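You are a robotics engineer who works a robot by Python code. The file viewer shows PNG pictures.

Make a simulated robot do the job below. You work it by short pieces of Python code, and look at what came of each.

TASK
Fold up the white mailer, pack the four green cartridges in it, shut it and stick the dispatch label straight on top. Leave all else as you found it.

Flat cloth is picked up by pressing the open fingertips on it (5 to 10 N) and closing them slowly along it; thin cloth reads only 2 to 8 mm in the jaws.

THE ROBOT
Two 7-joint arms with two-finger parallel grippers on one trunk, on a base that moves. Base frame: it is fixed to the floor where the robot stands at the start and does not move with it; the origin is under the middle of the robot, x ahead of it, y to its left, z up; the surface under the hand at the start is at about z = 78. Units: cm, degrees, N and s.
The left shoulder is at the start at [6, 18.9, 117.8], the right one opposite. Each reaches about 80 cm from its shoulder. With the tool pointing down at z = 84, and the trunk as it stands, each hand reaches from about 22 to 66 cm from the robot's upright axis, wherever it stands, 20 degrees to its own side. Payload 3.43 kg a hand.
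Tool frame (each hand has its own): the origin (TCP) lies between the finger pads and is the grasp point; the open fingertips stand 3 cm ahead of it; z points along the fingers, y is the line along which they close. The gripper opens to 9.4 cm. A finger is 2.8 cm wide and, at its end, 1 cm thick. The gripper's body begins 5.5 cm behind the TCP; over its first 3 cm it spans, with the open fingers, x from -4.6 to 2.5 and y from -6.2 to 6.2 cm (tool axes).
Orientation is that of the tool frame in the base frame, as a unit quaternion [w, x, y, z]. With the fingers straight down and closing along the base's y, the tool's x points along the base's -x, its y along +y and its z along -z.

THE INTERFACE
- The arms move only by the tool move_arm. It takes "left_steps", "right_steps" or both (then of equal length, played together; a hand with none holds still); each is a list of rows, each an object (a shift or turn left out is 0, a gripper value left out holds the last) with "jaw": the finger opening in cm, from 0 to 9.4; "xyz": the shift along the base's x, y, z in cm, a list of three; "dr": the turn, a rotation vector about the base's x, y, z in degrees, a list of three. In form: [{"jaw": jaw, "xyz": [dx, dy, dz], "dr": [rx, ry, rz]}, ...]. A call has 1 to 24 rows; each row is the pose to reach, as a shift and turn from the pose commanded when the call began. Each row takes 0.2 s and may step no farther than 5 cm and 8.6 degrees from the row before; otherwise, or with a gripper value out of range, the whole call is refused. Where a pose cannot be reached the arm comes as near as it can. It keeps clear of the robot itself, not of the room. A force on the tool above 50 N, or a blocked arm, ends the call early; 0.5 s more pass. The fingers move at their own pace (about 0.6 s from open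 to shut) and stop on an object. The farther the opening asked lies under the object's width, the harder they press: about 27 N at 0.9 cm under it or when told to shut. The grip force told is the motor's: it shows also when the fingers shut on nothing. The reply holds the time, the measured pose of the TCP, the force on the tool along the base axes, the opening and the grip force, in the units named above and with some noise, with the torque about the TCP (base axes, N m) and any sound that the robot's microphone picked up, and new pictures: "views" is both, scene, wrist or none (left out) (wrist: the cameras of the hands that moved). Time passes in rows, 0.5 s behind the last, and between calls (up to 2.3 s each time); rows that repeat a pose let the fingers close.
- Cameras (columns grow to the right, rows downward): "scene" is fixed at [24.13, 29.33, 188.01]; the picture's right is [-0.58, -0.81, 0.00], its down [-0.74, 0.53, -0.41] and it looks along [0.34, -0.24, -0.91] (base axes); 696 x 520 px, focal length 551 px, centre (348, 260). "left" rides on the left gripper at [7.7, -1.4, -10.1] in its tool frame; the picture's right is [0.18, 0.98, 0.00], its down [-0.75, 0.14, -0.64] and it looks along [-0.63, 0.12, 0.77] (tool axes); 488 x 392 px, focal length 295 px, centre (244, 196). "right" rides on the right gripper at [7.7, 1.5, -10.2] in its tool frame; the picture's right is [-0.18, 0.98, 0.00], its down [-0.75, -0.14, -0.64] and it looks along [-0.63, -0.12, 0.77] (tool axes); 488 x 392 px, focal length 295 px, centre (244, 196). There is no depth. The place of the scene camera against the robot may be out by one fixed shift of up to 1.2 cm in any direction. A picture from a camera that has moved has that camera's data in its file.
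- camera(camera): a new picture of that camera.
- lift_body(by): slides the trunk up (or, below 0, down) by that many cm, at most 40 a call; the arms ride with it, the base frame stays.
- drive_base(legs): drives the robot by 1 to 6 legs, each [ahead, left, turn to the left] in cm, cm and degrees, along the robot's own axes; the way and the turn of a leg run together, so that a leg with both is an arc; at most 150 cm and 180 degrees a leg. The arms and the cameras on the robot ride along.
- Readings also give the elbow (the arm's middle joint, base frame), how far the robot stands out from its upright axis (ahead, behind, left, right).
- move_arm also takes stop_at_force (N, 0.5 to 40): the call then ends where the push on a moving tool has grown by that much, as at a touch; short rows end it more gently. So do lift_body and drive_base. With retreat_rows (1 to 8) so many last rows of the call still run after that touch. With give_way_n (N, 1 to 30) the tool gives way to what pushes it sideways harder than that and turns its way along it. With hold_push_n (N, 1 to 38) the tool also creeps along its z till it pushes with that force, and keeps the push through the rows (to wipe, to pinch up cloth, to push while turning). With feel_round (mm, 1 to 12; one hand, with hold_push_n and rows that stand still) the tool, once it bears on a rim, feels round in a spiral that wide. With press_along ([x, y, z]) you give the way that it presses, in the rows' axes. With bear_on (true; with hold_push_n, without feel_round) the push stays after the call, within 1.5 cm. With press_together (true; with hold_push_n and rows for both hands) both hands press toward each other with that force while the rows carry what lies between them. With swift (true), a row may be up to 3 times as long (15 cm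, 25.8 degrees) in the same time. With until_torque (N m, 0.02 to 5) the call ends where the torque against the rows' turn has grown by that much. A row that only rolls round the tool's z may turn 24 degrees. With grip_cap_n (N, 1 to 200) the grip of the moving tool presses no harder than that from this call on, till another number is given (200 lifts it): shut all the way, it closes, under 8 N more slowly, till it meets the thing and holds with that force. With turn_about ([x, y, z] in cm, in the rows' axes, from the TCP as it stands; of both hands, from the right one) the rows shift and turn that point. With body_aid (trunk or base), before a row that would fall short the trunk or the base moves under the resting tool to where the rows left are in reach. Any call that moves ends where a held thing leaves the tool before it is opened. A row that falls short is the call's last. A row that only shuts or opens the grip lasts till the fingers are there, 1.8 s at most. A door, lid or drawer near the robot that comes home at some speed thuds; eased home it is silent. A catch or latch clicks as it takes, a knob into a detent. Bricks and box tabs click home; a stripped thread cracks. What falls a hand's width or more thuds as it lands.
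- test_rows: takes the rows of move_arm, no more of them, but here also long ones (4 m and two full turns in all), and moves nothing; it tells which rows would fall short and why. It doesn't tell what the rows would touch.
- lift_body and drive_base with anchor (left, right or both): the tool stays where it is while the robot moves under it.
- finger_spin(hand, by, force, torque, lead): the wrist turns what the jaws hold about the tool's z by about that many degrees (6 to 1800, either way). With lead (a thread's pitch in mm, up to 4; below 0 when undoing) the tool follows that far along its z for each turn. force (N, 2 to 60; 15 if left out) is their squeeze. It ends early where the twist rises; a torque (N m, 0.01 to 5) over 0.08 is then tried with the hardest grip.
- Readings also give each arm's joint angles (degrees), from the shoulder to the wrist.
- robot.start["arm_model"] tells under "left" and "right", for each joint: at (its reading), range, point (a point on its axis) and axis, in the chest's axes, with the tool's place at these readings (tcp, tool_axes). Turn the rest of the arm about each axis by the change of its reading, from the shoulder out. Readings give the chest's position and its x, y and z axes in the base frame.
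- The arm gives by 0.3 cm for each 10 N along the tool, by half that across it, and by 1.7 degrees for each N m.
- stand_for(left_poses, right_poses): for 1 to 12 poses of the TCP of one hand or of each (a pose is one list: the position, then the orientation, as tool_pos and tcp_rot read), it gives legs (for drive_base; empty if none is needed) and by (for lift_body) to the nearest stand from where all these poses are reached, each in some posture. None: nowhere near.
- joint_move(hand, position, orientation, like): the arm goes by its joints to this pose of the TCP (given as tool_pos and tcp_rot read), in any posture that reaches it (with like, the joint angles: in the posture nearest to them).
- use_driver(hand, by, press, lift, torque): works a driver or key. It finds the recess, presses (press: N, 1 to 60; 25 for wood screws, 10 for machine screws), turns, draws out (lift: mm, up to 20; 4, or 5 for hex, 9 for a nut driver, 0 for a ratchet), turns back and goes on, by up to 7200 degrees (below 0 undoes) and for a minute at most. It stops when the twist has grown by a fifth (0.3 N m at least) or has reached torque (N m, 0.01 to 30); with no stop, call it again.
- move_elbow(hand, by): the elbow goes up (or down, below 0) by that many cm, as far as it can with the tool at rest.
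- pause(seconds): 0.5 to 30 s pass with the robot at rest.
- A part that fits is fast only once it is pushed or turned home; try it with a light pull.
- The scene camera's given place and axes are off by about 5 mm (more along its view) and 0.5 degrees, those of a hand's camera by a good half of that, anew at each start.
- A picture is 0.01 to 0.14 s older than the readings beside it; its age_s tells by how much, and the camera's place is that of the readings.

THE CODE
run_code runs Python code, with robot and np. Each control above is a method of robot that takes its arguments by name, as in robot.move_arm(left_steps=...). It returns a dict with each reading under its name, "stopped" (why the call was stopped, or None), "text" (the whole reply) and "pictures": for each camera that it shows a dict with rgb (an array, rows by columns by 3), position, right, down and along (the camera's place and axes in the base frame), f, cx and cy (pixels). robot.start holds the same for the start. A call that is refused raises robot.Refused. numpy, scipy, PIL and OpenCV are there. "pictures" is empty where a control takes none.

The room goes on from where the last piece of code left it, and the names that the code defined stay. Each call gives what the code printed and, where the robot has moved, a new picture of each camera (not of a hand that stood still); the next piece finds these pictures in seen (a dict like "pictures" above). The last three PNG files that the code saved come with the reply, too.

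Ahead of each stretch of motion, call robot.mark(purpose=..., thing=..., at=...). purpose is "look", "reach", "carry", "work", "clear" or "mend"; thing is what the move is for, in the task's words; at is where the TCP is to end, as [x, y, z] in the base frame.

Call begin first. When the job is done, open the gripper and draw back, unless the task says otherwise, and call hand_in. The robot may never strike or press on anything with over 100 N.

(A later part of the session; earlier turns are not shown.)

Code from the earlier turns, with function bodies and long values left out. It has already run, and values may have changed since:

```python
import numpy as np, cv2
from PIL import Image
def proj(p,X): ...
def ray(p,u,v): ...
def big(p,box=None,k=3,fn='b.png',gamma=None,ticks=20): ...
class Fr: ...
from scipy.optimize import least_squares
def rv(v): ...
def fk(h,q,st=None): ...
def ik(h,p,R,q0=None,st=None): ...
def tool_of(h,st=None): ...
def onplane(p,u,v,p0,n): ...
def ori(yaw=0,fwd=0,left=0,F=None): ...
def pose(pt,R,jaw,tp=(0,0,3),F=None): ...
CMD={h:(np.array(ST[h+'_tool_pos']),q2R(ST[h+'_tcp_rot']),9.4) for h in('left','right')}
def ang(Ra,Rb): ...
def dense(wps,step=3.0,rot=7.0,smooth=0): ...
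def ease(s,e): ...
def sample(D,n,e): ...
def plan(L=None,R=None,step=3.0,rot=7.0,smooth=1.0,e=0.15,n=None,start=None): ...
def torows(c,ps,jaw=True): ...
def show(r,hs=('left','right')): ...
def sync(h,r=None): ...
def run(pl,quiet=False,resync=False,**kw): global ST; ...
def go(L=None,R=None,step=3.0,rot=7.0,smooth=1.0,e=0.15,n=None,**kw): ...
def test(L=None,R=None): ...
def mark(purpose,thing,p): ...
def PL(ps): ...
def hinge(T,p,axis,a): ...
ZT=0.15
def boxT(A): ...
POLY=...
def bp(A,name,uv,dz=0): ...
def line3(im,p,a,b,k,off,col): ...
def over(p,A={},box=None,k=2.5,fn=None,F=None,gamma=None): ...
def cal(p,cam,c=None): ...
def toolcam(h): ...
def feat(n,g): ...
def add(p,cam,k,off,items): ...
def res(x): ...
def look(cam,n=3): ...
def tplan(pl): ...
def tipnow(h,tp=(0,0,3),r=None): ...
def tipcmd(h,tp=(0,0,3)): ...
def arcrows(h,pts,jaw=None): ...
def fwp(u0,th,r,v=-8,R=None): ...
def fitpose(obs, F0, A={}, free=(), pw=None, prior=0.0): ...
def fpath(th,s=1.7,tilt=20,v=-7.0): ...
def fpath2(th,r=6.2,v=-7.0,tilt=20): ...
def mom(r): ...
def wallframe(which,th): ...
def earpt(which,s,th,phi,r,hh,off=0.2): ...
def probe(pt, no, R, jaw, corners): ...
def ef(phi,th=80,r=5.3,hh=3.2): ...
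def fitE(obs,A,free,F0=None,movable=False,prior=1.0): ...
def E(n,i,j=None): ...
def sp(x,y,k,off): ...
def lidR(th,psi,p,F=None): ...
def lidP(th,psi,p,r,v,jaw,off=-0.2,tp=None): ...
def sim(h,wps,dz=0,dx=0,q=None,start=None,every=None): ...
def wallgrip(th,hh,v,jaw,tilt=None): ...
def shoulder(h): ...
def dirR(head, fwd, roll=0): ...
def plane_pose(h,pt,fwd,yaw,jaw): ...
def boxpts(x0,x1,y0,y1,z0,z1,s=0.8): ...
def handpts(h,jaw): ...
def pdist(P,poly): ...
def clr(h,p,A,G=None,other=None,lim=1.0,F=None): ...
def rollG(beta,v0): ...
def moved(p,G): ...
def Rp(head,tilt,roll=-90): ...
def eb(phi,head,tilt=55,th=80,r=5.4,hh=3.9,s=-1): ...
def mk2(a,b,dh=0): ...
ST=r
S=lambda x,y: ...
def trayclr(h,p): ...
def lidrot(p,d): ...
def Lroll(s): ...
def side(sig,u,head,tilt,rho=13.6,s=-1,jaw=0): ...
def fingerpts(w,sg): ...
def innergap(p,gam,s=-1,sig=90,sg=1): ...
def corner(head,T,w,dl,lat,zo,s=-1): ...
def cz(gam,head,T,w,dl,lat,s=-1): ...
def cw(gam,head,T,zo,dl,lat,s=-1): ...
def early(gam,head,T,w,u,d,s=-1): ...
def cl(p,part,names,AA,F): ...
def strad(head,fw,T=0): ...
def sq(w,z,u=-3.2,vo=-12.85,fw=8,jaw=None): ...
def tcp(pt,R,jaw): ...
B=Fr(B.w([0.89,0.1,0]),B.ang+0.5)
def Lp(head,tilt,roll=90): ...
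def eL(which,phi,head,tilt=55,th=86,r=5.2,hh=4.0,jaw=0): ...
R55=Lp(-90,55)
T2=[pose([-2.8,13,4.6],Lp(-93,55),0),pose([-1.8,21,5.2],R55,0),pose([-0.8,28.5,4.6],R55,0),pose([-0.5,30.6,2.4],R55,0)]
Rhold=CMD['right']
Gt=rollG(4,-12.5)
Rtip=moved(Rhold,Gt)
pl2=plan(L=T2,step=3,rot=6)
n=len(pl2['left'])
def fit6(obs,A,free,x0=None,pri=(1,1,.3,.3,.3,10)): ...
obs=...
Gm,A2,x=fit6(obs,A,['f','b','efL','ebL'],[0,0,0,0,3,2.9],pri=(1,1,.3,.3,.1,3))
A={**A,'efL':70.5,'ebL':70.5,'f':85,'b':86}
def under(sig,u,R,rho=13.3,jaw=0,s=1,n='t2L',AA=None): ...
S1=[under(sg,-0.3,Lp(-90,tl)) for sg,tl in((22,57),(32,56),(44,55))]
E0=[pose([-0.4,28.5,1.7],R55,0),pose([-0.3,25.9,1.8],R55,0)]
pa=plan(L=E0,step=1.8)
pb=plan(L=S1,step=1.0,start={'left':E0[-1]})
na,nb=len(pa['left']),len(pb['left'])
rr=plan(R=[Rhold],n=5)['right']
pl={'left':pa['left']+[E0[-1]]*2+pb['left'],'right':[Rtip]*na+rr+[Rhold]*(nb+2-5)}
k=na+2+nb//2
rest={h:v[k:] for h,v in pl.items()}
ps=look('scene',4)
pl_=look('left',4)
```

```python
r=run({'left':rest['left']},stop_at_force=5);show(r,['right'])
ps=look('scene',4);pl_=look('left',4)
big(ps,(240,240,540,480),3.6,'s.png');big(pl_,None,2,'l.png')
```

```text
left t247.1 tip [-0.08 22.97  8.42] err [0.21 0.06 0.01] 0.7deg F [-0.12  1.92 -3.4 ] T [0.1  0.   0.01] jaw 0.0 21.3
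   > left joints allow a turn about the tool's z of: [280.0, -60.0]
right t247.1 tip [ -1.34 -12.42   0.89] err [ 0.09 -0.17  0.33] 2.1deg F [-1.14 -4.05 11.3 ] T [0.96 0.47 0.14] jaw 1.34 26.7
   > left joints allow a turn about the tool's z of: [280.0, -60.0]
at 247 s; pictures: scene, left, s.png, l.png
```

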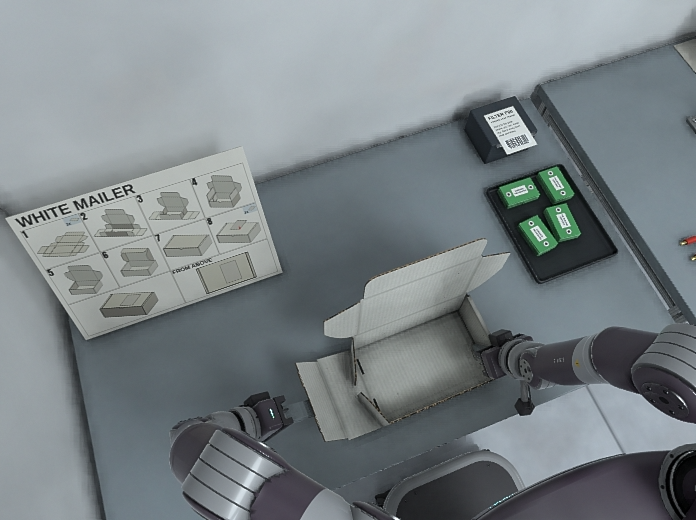

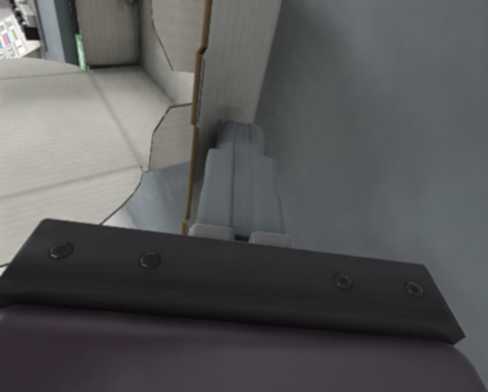

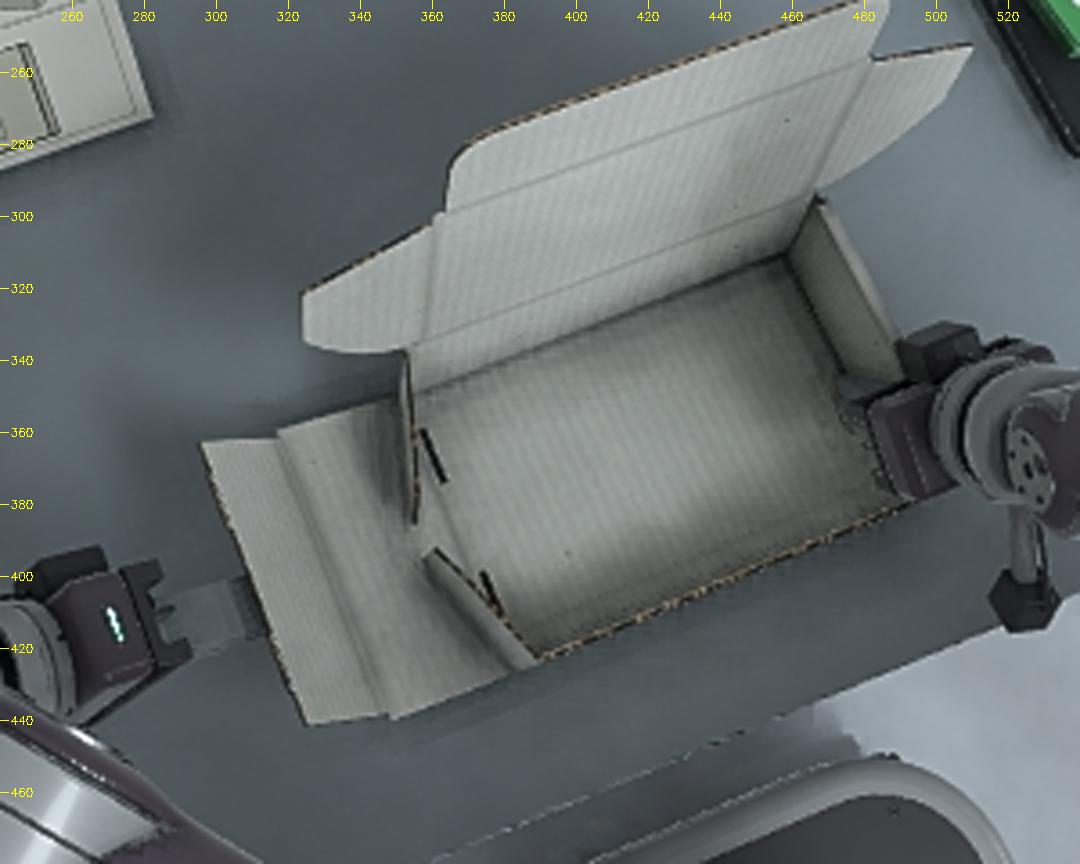

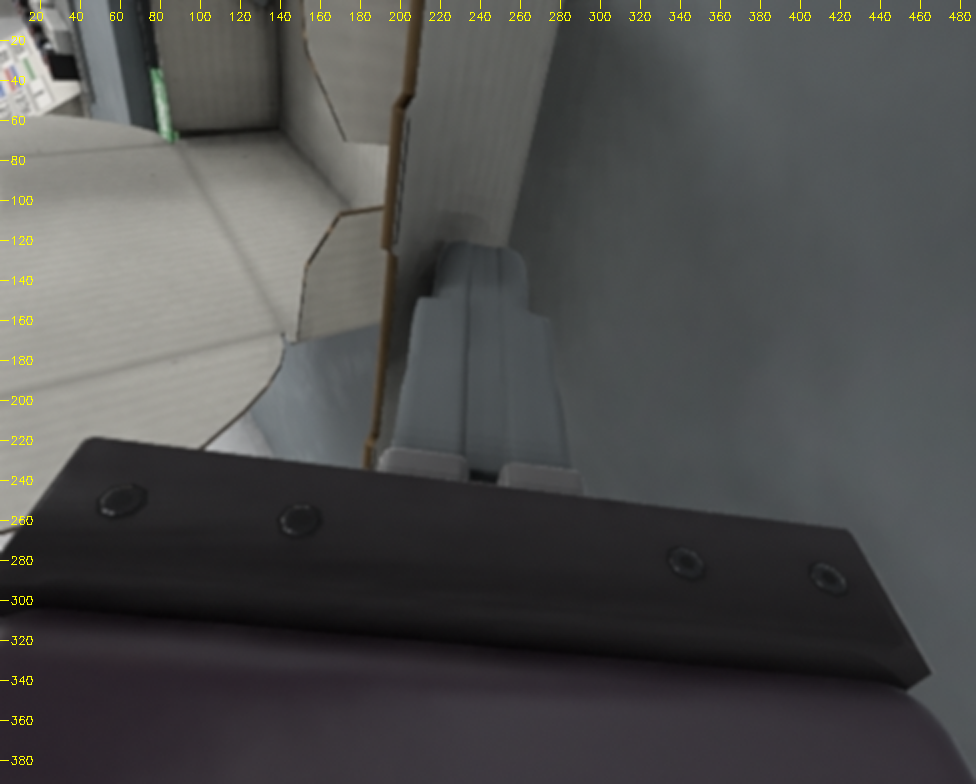

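```python
obs=[(pl_,'t2L',[(-7.4,28.05),(7.4,28.05)],(194,160)),(pl_,'t2L',[(-7.4,28.05),(7.4,28.05)],(206,20)),(pl_,'t2L',(-2.56,28.05),(196,125)),(pl_,'t2L',[(-7.7,20.65),(7.7,20.65)],(277,10)),(pl_,'t2L',[(-7.7,20.65),(7.7,20.65)],(256,115)),
(ps,'t2L',(7.4,28.05),(296.5,363)),(ps,'t2L',(-7.4,28.05),(325.5,441)),(ps,'sL',(8.1,20.05),(317,359.5)),(ps,'sL',(-8.1,20.05),(348.5,439.5)),(ps,'b',(15.45,12.2),(353,337)),(ps,'f',(-15.45,12.2),(390.5,423.5)),(ps,'b',(15.45,-12.2),(467,295)),
(ps,'ebL',(13.75,19.65),(355.5,385)),(ps,'efL',(-13.75,19.65),(361.5,393)),(pl_,'ebL',(15.25,12.2),(148,171)),(pl_,'ebL',(13.75,19.65),(170,107)),(pl_,'efL',(-13.75,19.65),(172,70)),(ps,'base',[(7.9,-12.2),(7.9,12.2)],(360,349)),(ps,'base',[(7.9,-12.2),(7.9,12.2)],(456,311.5))]
Gm,A2,x=fit6(obs,{**A,'sL':18,'t2L':30},['f','b','efL','ebL','sL','t2L'],[0,0,0,0,4,0],pri=(1,1,.3,1,.1,10))
for rho in(20,35,50):
    p=moved(Rhold,rollG(-rho,12.4));print(rho,B.l(p[0]));tplan(plan(R=[moved(Rhold,rollG(-a,12.4)) for a in np.linspace(0,rho,6)[1:]]))
sim('right',[moved(Rhold,rollG(-a,12.4)) for a in (10,20,35,50)])
```

```text
du dv yaw pitch roll dz [ 0.05  0.09 -0.58 -0.01  3.45  0.03] {'f': 85.9, 'b': 85.9, 'efL': 70.7, 'ebL': 70.7, 'sL': 21.2, 't2L': 35.8} res [-1.  -0.2  0.1  1.4  1.6 -0.8 -0.9  1.1  0.6  2.6  0.6  1.1  1.6  2.3
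  0.5  1.1  0.2  0.2 -0.2 -0.9  0.4 -5.5 -0.  -0.3 -0.1 -1.4  1.  -0.2
  0.2 -0.2 -0.4 -0.6]
20 [-2.66 -9.73 11.57]
4 every row is in reach
35 [-2.66 -5.98 16.9 ]
6 every row is in reach
50 [-2.66 -0.98 21.08]
9 right hand would fall short: row 7, 8, 9 (row 7: joint 6 at its end (1 is at the shoulder); short by 0.5 cm and 1.0 degrees; another posture of the arm reaches the last pose; with body_aid the robot looks for a place from which the rows are in reach)
[ -32.   17.   63.   92. -116.   23.  143.] err 0.0 J6 [-11.  -8.  26.] elb [-17. -12.  52.]
[-40.  24.  44. 102. -89.  30. 120.] err 0.0 J6 [-11.  -3.  29.] elb [-18.  -8.  55.]
[-50.  31.  30. 100. -62.  48.  95.] err 0.0 J6 [-11.   5.  32.] elb [-20.  -5.  56.]
[-55.  52. -12. 119. -59.  55.  89.] err 5.6 J6 [-12.   8.  34.] elb [-20.  -2.  58.]
at 247 s; pictures: scene
```

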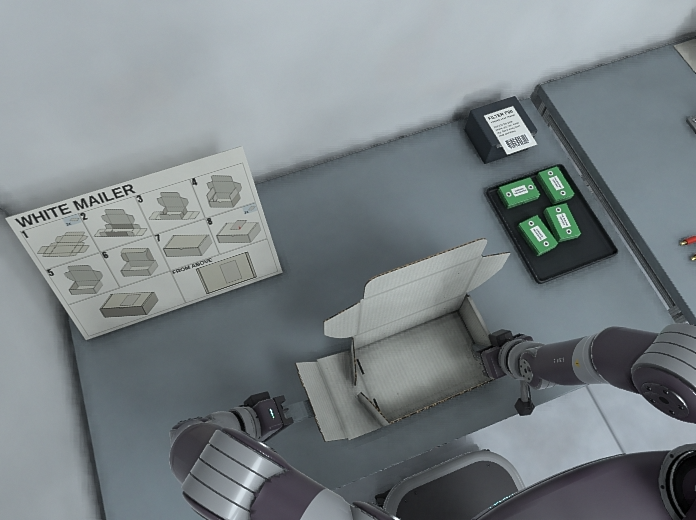

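```python
B=Fr(B.w([0.05,0.05,0]),B.ang-0.45);A={**A2,'sL':16,'t2L':22}
def stL(T,fw,head=-90): return B.R@rv([0,-fw,0])@B.R.T@Lp(head,T)
def inbox(p,rho): return moved(p,rollG(-rho,12.4))
def Rroll(rho):
    G=rollG(-rho,12.4);G[2,3]-=1.0*np.clip((rho-10)/15,0,1);return moved(Rhold,G)
Re_=stL(0,28)
Q=[pose([0,25.2,7.8],Lp(-90,54),0),pose([0,27.5,9.6],stL(48,5),0),pose([0,25,12.5],stL(32,16),0),inbox(pose([0.3,17.3,8],Re_,0),10),inbox(pose([1.0,16.7,3.0],Re_,0),14)]
Q2=[inbox(pose([1.0,v,z],Re_,0),rho) for v,z,rho in((14.6,2.9,15),(13.9,3.0,21),(13.9,3.2,30),(13.9,3.3,38))]
RQ2=[Rroll(a) for a in(15,21,30,38)]
for p,rho in zip(Q,(0,0,3,10,14)): print(B.l(p[0]+3*p[1][:,2]),clr('left',p,A,G=rollG(-rho,12.4),other=Rroll(rho)))
for p,rho in zip(Q2,(15,21,30,38)): print(B.l(p[0]+3*p[1][:,2]),clr('left',p,{**A,'sL':max(16,rho),'efL':90,'ebL':87},G=rollG(-rho,12.4),other=Rroll(rho),lim=1.5))
sim('left',Q+Q2)
pa=plan(L=Q,R=[Rhold,Rhold,Rroll(3),Rroll(10),Rroll(14)],step=2.5,rot=6);pb=plan(L=Q2,R=RQ2,step=1.6,rot=3.5,start={'left':Q[-1],'right':Rroll(14)})
print(len(pa['left']),len(pb['left']));tplan(pa)
tplan({h:(pa[h]+pb[h])[1::2] for h in pa})
```

```text
[-0.  25.2  7.8] {'f+/t2L': 0.0}
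[ 0.  27.5  9.6] {}
[-0.  25.  12.5] {}
[ 0.3  18.61  7.03] {}
[ 1.   17.3   1.87] {'f+/table': 0.9, 'f+/sL': 0.6, 'f-/efL': 0.2, 'f-/ebL': 0.5, 'f-/sL': 1.0}
[ 1.   15.28  2.23] {'f+/table': 1.3, 'f+/sL': 1.1, 'f-/efL': 0.5, 'f-/ebL': 0.2, 'f-/sL': 1.5}
[ 1.   14.88  2.26] {'f+/table': 1.2, 'f+/ebL': 1.3, 'f+/sL': 1.1, 'f-/efL': 0.1, 'f-/ebL': 0.1}
[ 1.   15.3   2.02] {'f+/table': 0.8, 'f+/ebL': 1.3, 'f+/sL': 0.7, 'f-/efL': 0.1, 'f-/ebL': 0.1, 'f-/sL': 1.4}
[ 1.   15.61  1.68] {'f+/table': 0.4, 'f+/ebL': 1.3, 'f+/sL': 0.3, 'f-/table': 1.3, 'f-/efL': 0.1, 'f-/ebL': 0.1, 'f-/sL': 1.2, 'body/t2L': 1.2}
[  41.   69.    4.   83. -139.  -71.  109.] err 0.0 J6 [ 0. 44. 22.] elb [-11.  35.  45.]
[  43.   62.    5.   88. -140.  -66.  105.] err 0.0 J6 [-1. 45. 25.] elb [-12.  35.  48.]
[  39.   41.   12.  110. -124.  -42.   87.] err 0.0 J6 [-5. 37. 32.] elb [-14.  31.  56.]
[ 18.  12.  62. 102. -38. -27.  25.] err 0.0 J6 [-11.  22.  27.] elb [-16.  21.  54.]
[ 18.  25.  64.  93. -39. -32.  26.] err 0.0 J6 [-10.  22.  22.] elb [-13.  22.  49.]
[ 14.  24.  64.  94. -37. -33.  28.] err 0.0 J6 [-10.  21.  22.] elb [-13.  20.  49.]
[ 18.  28.  61.  94. -47. -36.  36.] err 0.0 J6 [-10.  22.  22.] elb [-12.  22.  49.]
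[ 25.  35.  56.  93. -62. -42.  46.] err 0.0 J6 [-10.  26.  20.] elb [-12.  25.  47.]
[ 30.  42.  52.  91. -74. -47.  54.] err 0.0 J6 [-10.  28.  18.] elb [-11.  28.  45.]
15 10
15 every row is in reach
12 every row is in reach
at 247 s; pictures: scene
```

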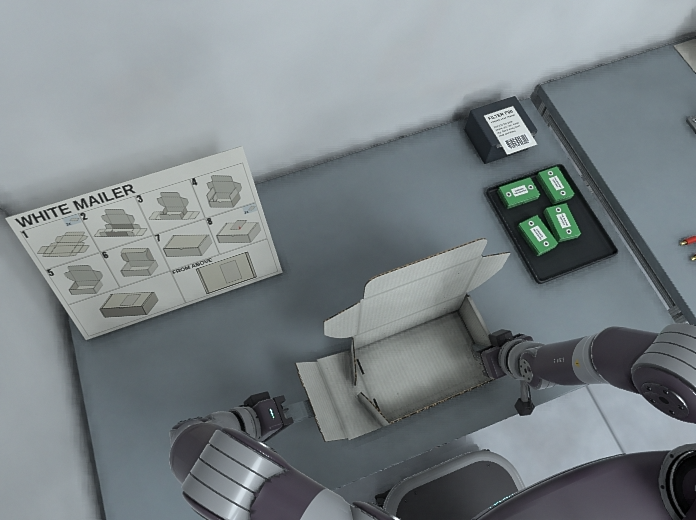

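```python
Q[-1]=inbox(pose([1.0,16.8,3.3],Re_,0),13)
pa=plan(L=Q,step=2.5,rot=6);n=len(pa['left'])
rh=np.clip((np.arange(1,n+1)-4)/(n-5),0,1);rh=13*(3*rh**2-2*rh**3)
pa['right']=[Rroll(a) for a in rh]
print([clr('left',p,A,G=rollG(-a,12.4),lim=.6) for p,a in zip(pa['left'],rh)])
mark('mend','white mailer, left ears',Q[-1])
if tplan(pa): r=run(pa)
ps=look('scene',4);pl_=look('left',4)
def overG(p,A,G,box=None,k=2.5,fn=None,gamma=None):
    im=big(p,box,k,None,gamma); off=np.array(box[:2]) if box else np.zeros(2)
    for n,pl in POLY.items():
        X=B.w(bp(A,n,pl)@G[:3,:3].T+G[:3,3])
        for i in range(len(X)): line3(im,p,X[i],X[(i+1)%len(X)],k,off,(255,40,40))
    if fn: Image.fromarray(im).save(fn)
overG(ps,A,rollG(-13,12.4),(240,220,540,480),3.4,'s.png');overG(pl_,A,rollG(-13,12.4),None,2,'l.png')
```

```text
[{}, {'f+/t2L': 0.6}, {}, {}, {}, {}, {}, {}, {}, {}, {}, {}, {'f-/efL': 0.3}, {'f-/efL': 0.3, 'f-/ebL': 0.6}]
14 every row is in reach
left t250.2 tip [ 1.15 17.45  2.17] err [ 0.16 -0.   -0.05] 0.6deg F [-0.03 -0.31 -0.4 ] T [-0.01 -0.01 -0.03] jaw 0.0 21.4
right t250.2 tip [ -1.39 -11.81   6.01] err [-0.03 -0.2   0.07] 0.7deg F [0.46 0.21 1.6 ] T [0.38 0.13 0.03] jaw 1.34 26.8
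   > left joints allow a turn about the tool's z of: [220.0, -160.0]
   > right joints allow a turn about the tool's z of: [70.0, -330.0]
at 250 s; pictures: scene, right, left, s.png, l.png
```

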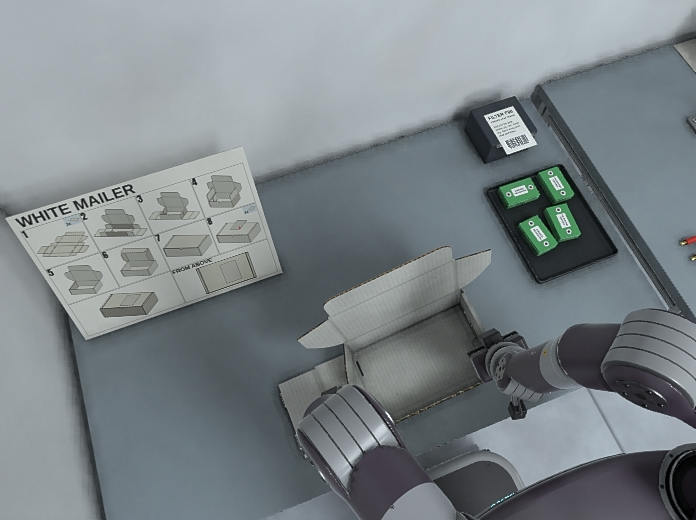

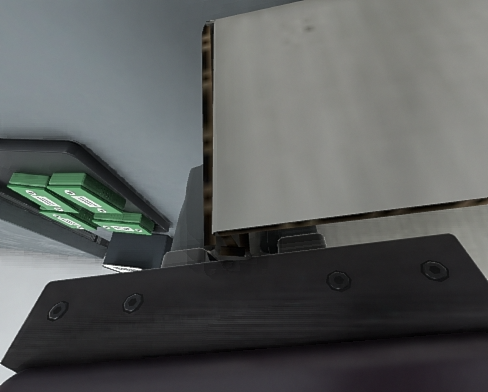

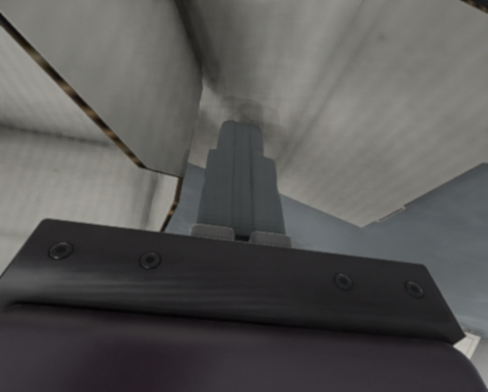

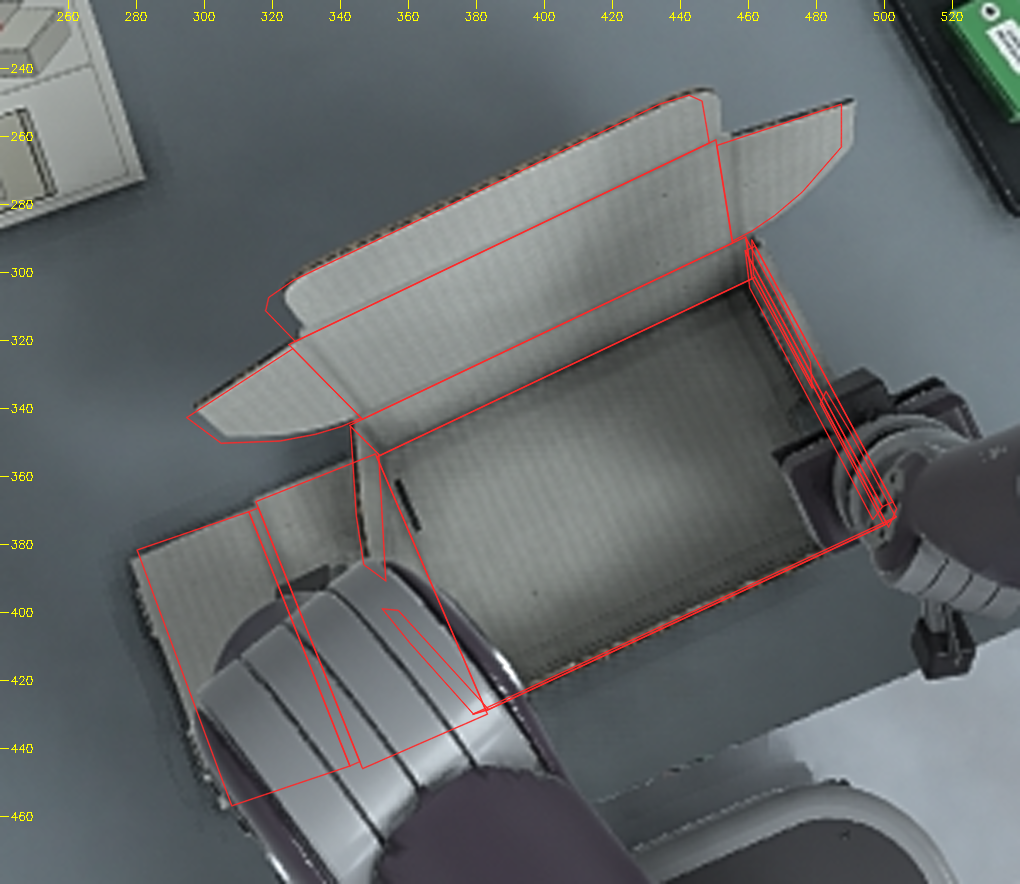

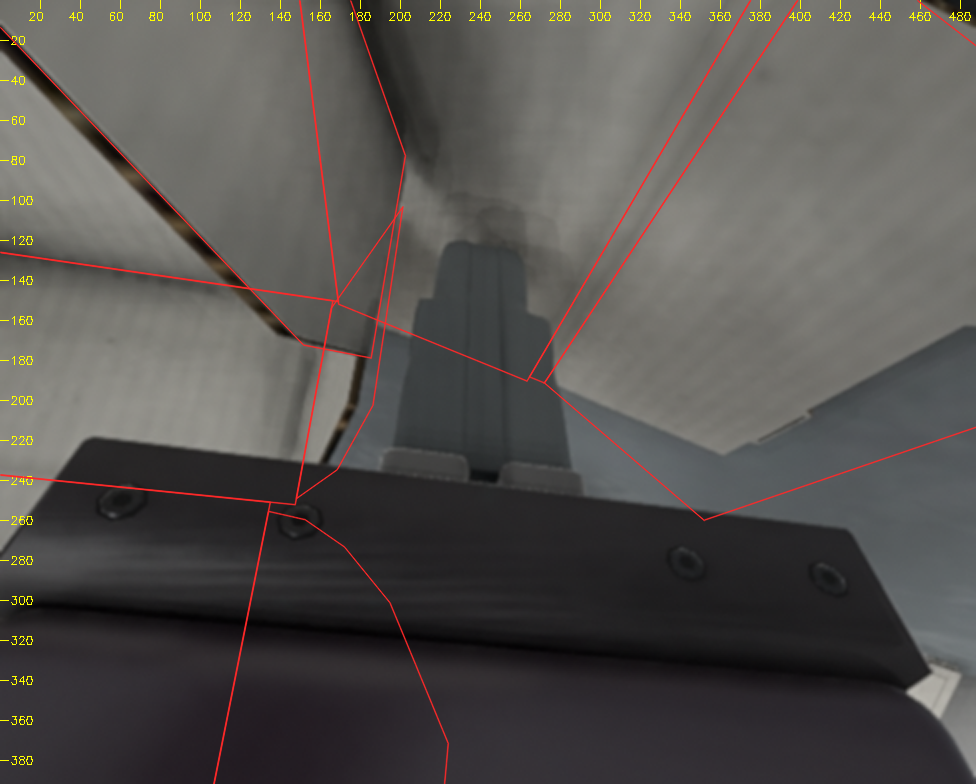

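```python
obs=[(pl_,'t2L',(7.4,28.05),(361,227)),(pl_,'t2L',[(-7.4,28.05),(7.4,28.05)],(482,162)),(pl_,'t2L',[(7.7,20.65),(7.4,28.05)],(280,193)),(pl_,'sL',[(8.1,12.4),(8.1,20.05)],(200,165)),(pl_,'t1L',[(-7.7,20.35),(7.7,20.35)],(370,15)),
(pl_,'efL',(-14.95,17.2),(140,167)),(pl_,'efL',(-13.75,19.65),(184,177)),(pl_,'efL',[(-15.25,12.2),(-14.95,17.2)],(10,24)),
(ps,'t2L',(7.4,28.05),(278.5,384)),(ps,'t2L',(-7.4,28.05),(306,458.5)),(ps,'sL',(8.1,20.05),(315,367.5)),(ps,'b',(15.45,12.2),(344.5,344)),(ps,'b',(15.45,-12.2),(461,290)),(ps,'wL',(27.95,18),(297.5,340.5)),(ps,'wR',(27.95,-18),(491,249.5)),(ps,'f',[(-15.45,-12.2),(-15.45,12.2)],(396,422.5)),(ps,'f',[(-15.45,-12.2),(-15.45,12.2)],(480,381.5))]
Gm,A2,x=fit6(obs,A,['f','b','efL','sL','t2L'],[0,0,0,0,-12,5.2],pri=(1,1,.3,1,.1,.5))
print(Gm[:3,:3]@[0,12.4,0]+Gm[:3,3],(bp(A2,'t2L',[(0,20.65),(0,28.05)])@Gm[:3,:3].T+Gm[:3,3]))
```

```text
du dv yaw pitch roll dz [  0.23   0.27   0.07  -0.47 -10.87   4.49] {'f': 84.2, 'b': 85.7, 'efL': 68.7, 'sL': 13.6, 't2L': 1.0} res [ 1.5 -0.4  0.8 -0.6  0.7 -1.4  2.8 -0.5 -2.3  0.9 -0.5  0.5  0.8  0.3
 -0.2  0.5 -1.1 -0.1 -0.6 -0.4 -0.8  1.6 -0.7  0.2  0.6  0.2  1.9]
[ 0.21 12.23 -0.19] [[ 0.19 20.49  0.36]
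 [ 0.16 27.88  0.84]]
at 250 s; pictures: none, as the robot has not moved
```

```python
def GG(rho,sl,yaw=0,dz=0,du=0):
    G=hinge(np.eye(4),[0,12.4,0],[0,0,1],yaw)@rollG(-rho,12.4);G[:3,3]+=[du,-sl,dz];return G
import itertools
q0=ST['right_joint angles']
for rho,sl,yaw,du in[(45,0,0,0),(45,6,0,0),(45,12,0,0),(55,12,0,0),(55,18,0,0),(55,24,0,0),(55,10,15,0),(55,10,25,0),(55,0,25,0),(55,10,0,6),(55,10,15,6),(62,12,25,5)]:
    q=np.array(q0,float);em=0
    for f in np.linspace(0,1,9)[1:]:
        p=moved(Rhold,GG(13+(rho-13)*f,sl*f,yaw*f,-1*f,du*f));q,e=ik('right',p[0],p[1],q);em=max(em,e)
    ws=[moved(Rhold,GG(13+(rho-13)*f,sl*f,yaw*f,-1*f,du*f)) for f in np.linspace(0,1,11)[1:]]
    rr=robot.test_rows(right_steps=torows(CMD['right'],ws))
    print(rho,sl,yaw,du,q.round(0),round(em,1),rr['text'][:110])
```

```text
45 0 0 0 [-54.  54. -12. 118. -59.  55.  91.] 2.4 right hand would fall short: row 9, 10 (row 9: joint 6 at its end (1 is at the shoulder); short by 0.4 cm and 
45 6 0 0 [-49.  50.  -7. 122. -64.  55.  95.] 0.1 every row is in reach
45 12 0 0 [-42.  25.  33. 108. -72.  53.  96.] 0.0 every row is in reach
55 12 0 0 [-47.  49. -12. 131. -70.  55.  95.] 4.2 right hand would fall short: row 9, 10 (row 9: joint 6 at its end (1 is at the shoulder); short by 0.9 cm and 
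55 18 0 0 [-40.  48. -12. 138. -78.  55.  99.] 2.6 right hand would fall short: row 9, 10 (row 9: joint 6 at its end (1 is at the shoulder); short by 0.4 cm and 
55 24 0 0 [-31.  44.  -8. 141. -89.  55. 104.] 1.8 right hand would fall short: row 10 (row 10: joint 6 at its end (1 is at the shoulder); short by 1.1 cm and 4.
55 10 15 0 [-47.  49. -12. 130. -82.  55.  92.] 2.4 right hand would fall short: row 9, 10 (row 9: joint 6 at its end (1 is at the shoulder); short by 0.4 cm and 
55 10 25 0 [-45.  24.  36. 104. -90.  55.  87.] 1.0 right hand would fall short: row 10 (row 10: joint 6 at its end (1 is at the shoulder); short by 0.5 cm and 3.
55 0 25 0 [-54.  54. -12. 116. -79.  55.  81.] 2.9 right hand would fall short: row 9, 10 (row 9: joint 6 at its end (1 is at the shoulder); short by 1.2 cm and 
55 10 0 6 [-42.  52. -12. 120. -70.  55.  85.] 5.2 right hand would fall short: row 8, 9, 10 (row 8: joint 6 at its end (1 is at the shoulder); short by 0.6 cm a
55 10 15 6 [-41.  53. -11. 119. -83.  55.  83.] 2.0 right hand would fall short: row 9, 10 (row 9: joint 6 at its end (1 is at the shoulder); short by 0.3 cm and 
62 12 25 5 [-41.  18.  49.  87. -90.  55.  74.] 3.6 right hand would fall short: row 9, 10 (row 9: joint 6 at its end (1 is at the shoulder); short by 1.0 cm and
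at 250 s; pictures: scene
```

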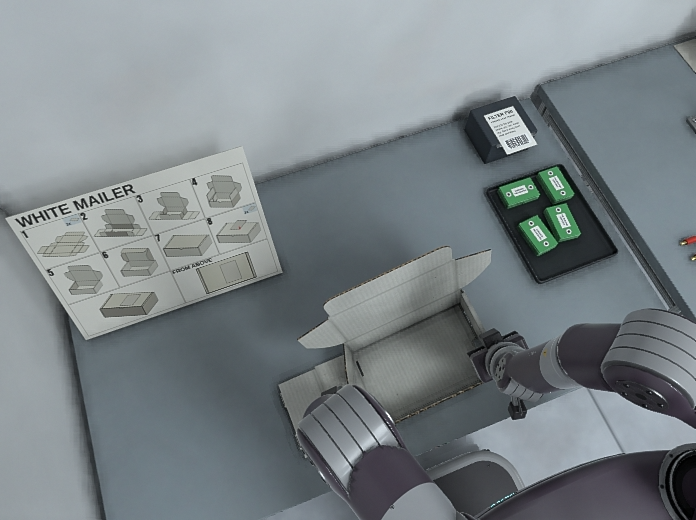

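```python
def slide(rho): return np.interp(rho,[13,22,49],[0,0.8,12])
def low(rho): return np.interp(rho,[13,22,35,49],[0.2,0.9,0.9,0.65])
def Rr_(rho): return moved(Rhold,GG(rho,slide(rho),0,-low(rho)))
def Lr_(v,z,rho,u=1.2): return moved(pose([u,v,z],Re_,0),GG(rho-2.3,slide(rho)))
seq=[(16.2,3.2,13),(15.2,3.1,13.5),(14.3,3.1,15),(13.9,3.1,18),(13.9,3.2,22),(13.9,3.3,26),(13.9,3.5,29),(13.9,3.6,31)]
pb={'left':[Lr_(*s) for s in seq],'right':[Rr_(s[2]) for s in seq]}
print([clr('left',p,{**A,'sL':s[2]-2.3,'t2L':2,'efL':88,'ebL':84},G=GG(s[2]-2.3,slide(s[2])),lim=.7) for p,s in zip(pb['left'],seq)])
print(tplan({'right':[Rr_(a) for a in np.linspace(15,49,12)]}))
mark('work','white mailer, left ears and side wall',pb['left'][-1])
if tplan(pb): r=run(pb)
ps=look('scene',4);pl_=look('left',4)
A1={**A,'sL':29,'t2L':2,'efL':88,'ebL':84}
overG(ps,A1,GG(28.5,slide(31)),(240,220,540,480),3.4,'s.png');overG(pl_,A1,GG(28.5,slide(31)),None,2,'l.png')
```

```text
[{}, {'f-/ebL': 0.4}, {'f-/efL': 0.0, 'f-/ebL': 0.1}, {'f-/efL': 0.1, 'f-/ebL': 0.0}, {'f-/efL': 0.1, 'f-/ebL': 0.0}, {'f-/efL': 0.1, 'f-/ebL': 0.0}, {'f-/efL': 0.1, 'f-/ebL': 0.2}, {'f-/efL': 0.1, 'f-/ebL': 0.2}]
12 right hand would fall short: row 12 (row 12: joint 6 at its end (1 is at the shoulder); short by 0.6 cm and 2.0 degrees; another posture of the arm reaches the last pose; with body_aid the robot looks for a place from which the rows are in reach)
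False
8 every row is in reach
left t252.3 tip [ 1.34 11.08  2.55] err [0.14 0.14 0.13] 0.6deg F [-0.58  0.28 -1.1 ] T [-0.04 -0.01  0.02] jaw 0.0 21.0
right t252.3 tip [ -1.53 -13.09  12.46] err [-0.15 -0.06  0.14] 1.9deg F [-0.62  0.88  2.9 ] T [1.06 0.31 0.01] jaw 1.34 27.2
   > left joints allow a turn about the tool's z of: [230.0, -140.0]
   > right joints allow a turn about the tool's z of: [90.0, -280.0]
at 252 s; pictures: scene, right, left, s.png, l.png
```

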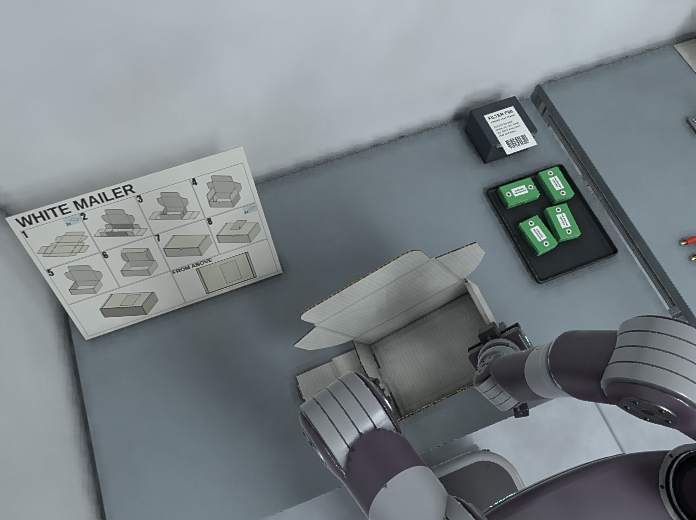

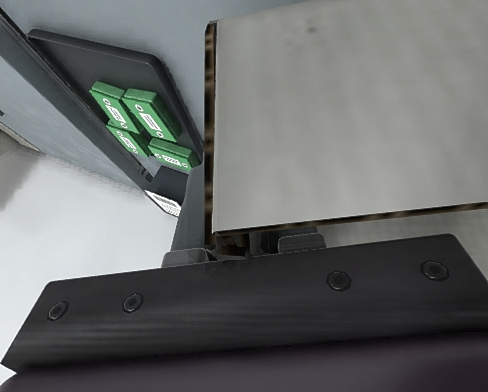

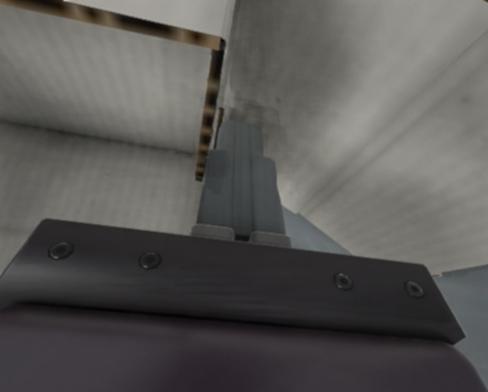

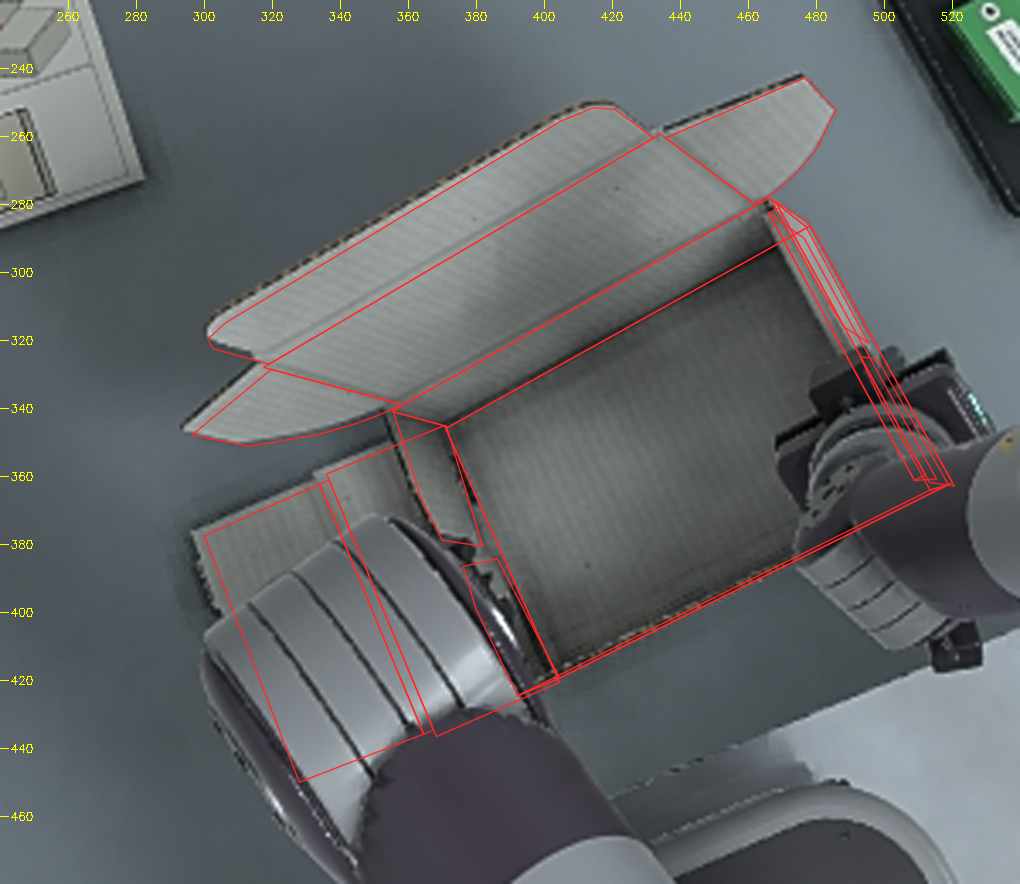

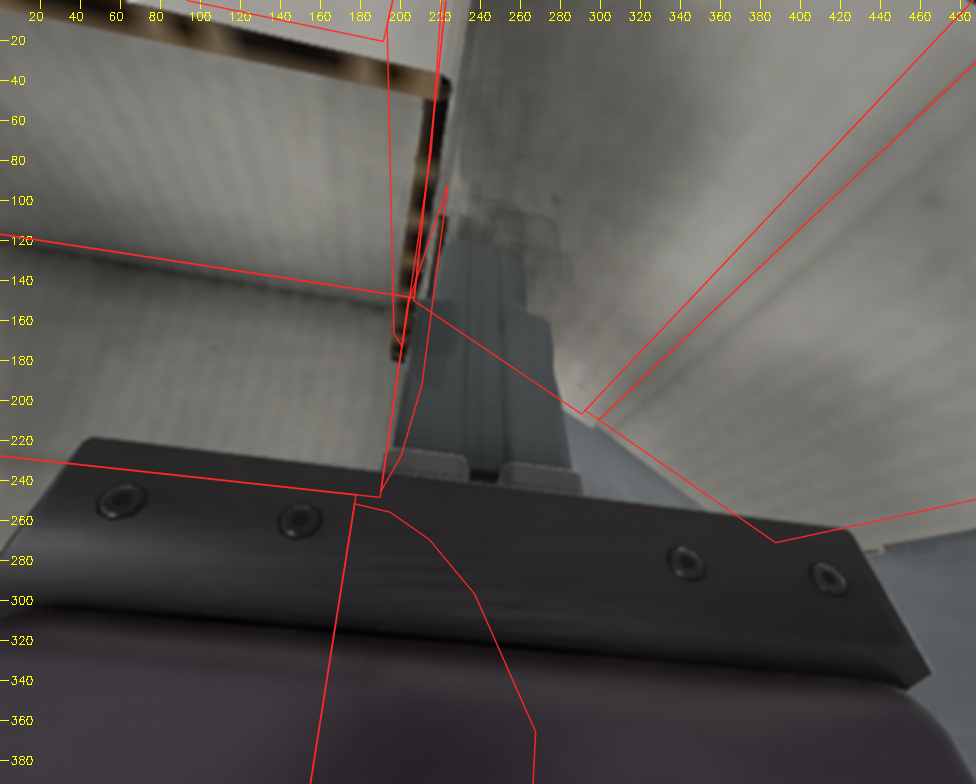

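```python
obs=[(pl_,'sL',(8.1,20.05),(291,215)),(pl_,'t2L',[(-7.4,28.05),(7.4,28.05)],(482,267)),(pl_,'t1L',[(-7.7,20.35),(7.7,20.35)],(480,26)),(pl_,'f',(-15.45,12.2),(219,43)),(pl_,'base',[(7.9,-12.2),(7.9,12.2)],(10,122)),(pl_,'base',[(7.9,-12.2),(7.9,12.2)],(190,153)),
(ps,'t2L',(7.4,28.05),(296.5,376.5)),(ps,'sL',(8.1,20.05),(332.5,359)),(ps,'b',(15.45,12.2),(354,340)),(ps,'b',(15.45,-12.2),(466,279.5)),(ps,'wL',(27.95,18),(294,346)),(ps,'wR',(27.95,-18),(476,242)),(ps,'f',[(-15.45,-12.2),(-15.45,12.2)],(404,417)),(ps,'f',[(-15.45,-12.2),(-15.45,12.2)],(472,384))]
Gm,A2,x=fit6(obs,A1,['f','b','sL','t2L'],[0,-1.5,0,0,-28,11.6],pri=(.3,.3,.3,1,.1,.3))
print(Gm[:3,:3]@[0,12.4,0]+Gm[:3,3],(bp(A2,'t2L',[(0,20.65),(0,28.05)])@Gm[:3,:3].T+Gm[:3,3]))
for rho,sl,yaw in[(48,12,0),(49,14,0),(50,14,8),(51,14,12),(52,15,15),(50,10,15)]:
    ws=[moved(Rhold,GG(31+(rho-31)*f,slide(31)+(sl-slide(31))*f,yaw*f,-0.9+0.35*f)) for f in np.linspace(0,1,9)[1:]]
    print(rho,sl,yaw,robot.test_rows(right_steps=torows(CMD['right'],ws))['text'][:130])
```

```text
du dv yaw pitch roll dz [  0.14  -1.3   -1.06  -3.29 -28.27  11.57] {'f': 91.1, 'b': 82.8, 'sL': 29.9, 't2L': 7.1} res [ 0.1 -0.7 -0.1  1.6 -0.4 -0.4 -0.7  0.7  1.6 -0.2  1.4 -0.6 -1.1 -0.4
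 -0.8 -0.9 -0.2 -0.5 -0.   1.3 -1.6 -1.2]
[ 0.32  8.14 -0.17] [[ 0.23 16.46  0.19]
 [ 0.11 23.77  1.3 ]]
48 12 0 every row is in reach
49 14 0 every row is in reach
50 14 8 every row is in reach
51 14 12 every row is in reach
52 15 15 every row is in reach
50 10 15 every row is in reach
at 252 s; pictures: scene
```

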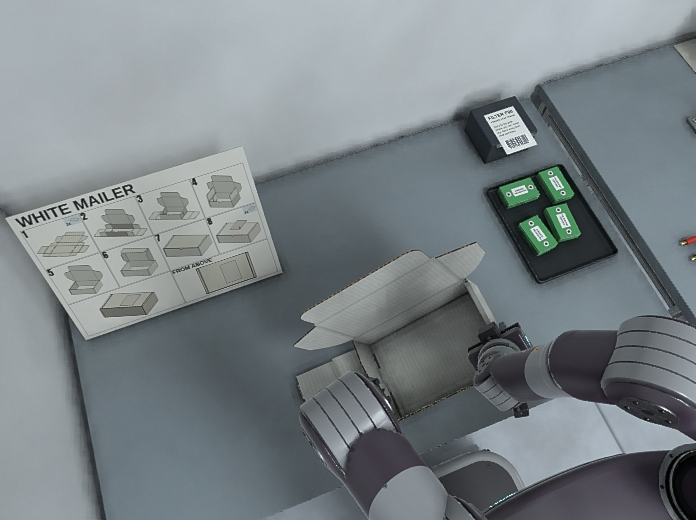

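```python
ups=[GG(31+20*f,slide(31)+(14-slide(31))*f,12*f,-0.9+0.35*f) for f in (0.08,0.22,0.4,0.58,0.76,0.92,1.0)]
for sl in(5,3,0):
    fs=np.array([.05,.15,.28,.42,.56,.7,.82,.92,.98,1.0])
    dns=[GG(51*(1-f),14+(sl-14)*min(1,f*1.25),12*max(0,1-f*1.25),-0.3*(1-f)+0.3*np.sin(np.pi*f)) for f in fs]
    ok=tplan({'right':[moved(Rhold,g) for g in ups+dns]})
    if ok: break
print(sl)
Lw=pose([-0.3,31.2-sl,3.2],R55,0)
Lpath=plan(L=[pose([0,13.5,7],stL(33,24),0),pose([-0.5,22,9],stL(45,10),0),pose([-0.3,31.5-sl,6],stL(53,2),0),Lw],n=15)['left'];Lpath+=[Lw]*2
pc={'left':Lpath,'right':[moved(Rhold,g) for g in ups+dns]}
rhos=[31+20*f for f in (0.08,0.22,0.4,0.58,0.76,0.92,1.0)]+list(51*(1-fs))
print([clr('left',p,{**A,'sL':max(a,25),'t2L':5,'efL':84,'ebL':84},G=g,other=o,lim=1.0) for p,g,a,o in zip(Lpath,ups+dns,rhos,pc['right'])])
tplan(pc)
```

```text
17 every row is in reach
5
[{'f+/efL': 0.9, 'f+/ebL': 1.0, 'f-/efL': 0.1, 'f-/ebL': 0.0}, {'f-/efL': 0.7, 'f-/ebL': 0.4}, {}, {}, {}, {}, {}, {}, {}, {}, {}, {}, {}, {}, {}, {}, {}]
17 every row is in reach
at 252 s; pictures: scene
```

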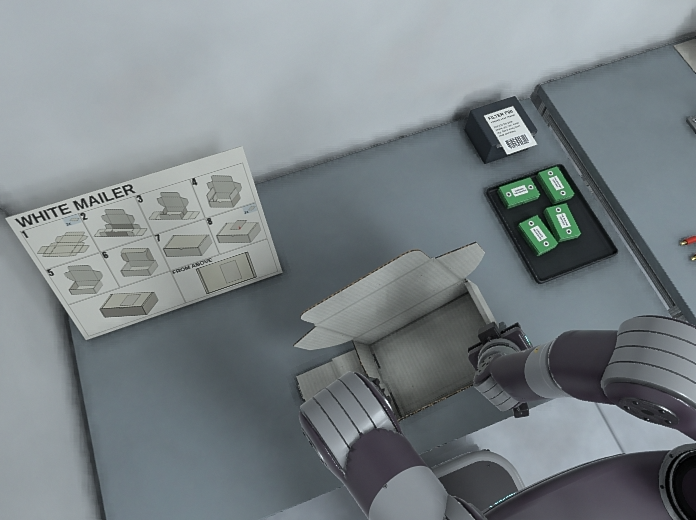

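```python
pc['right'].insert(7,pc['right'][6]);pc['left']=plan(L=[pose([0,13.5,7],stL(33,24),0),pose([-0.5,22,9],stL(45,10),0),pose([-0.3,31.5-sl,6],stL(53,2),0),Lw],n=18)['left']
mark('work','white mailer, left side wall',Lw)
if tplan(pc): r=run(pc)
Rhold=pc['right'][-1];B=Fr(B.w([0,-sl,0]),B.ang)
ps=look('scene',4);pl_=look('left',4)
A1={**A,'sL':22,'t2L':2,'efL':74,'ebL':74}
over(ps,A1,(240,220,560,480),3.2,'s.png');over(pl_,A1,None,2,'l.png')
```

```text
18 every row is in reach
left t256.4 tip [-0.12 26.32  3.4 ] err [0.17 0.11 0.22] 0.4deg F [-1.   -0.54  0.1 ] T [ 0.01  0.01 -0.03] jaw 0.0 21.0
right t256.4 tip [ -1.27 -17.52   0.94] err [ 0.14 -0.09  0.39] 1.4deg F [ 3.58  0.94 12.  ] T [ 0.07  0.58 -0.04] jaw 1.27 27.0
   > left joints allow a turn about the tool's z of: [280.0, -60.0]
   > right joints allow a turn about the tool's z of: [0.0, -340.0]
at 256 s; pictures: scene, right, left, s.png, l.png
```

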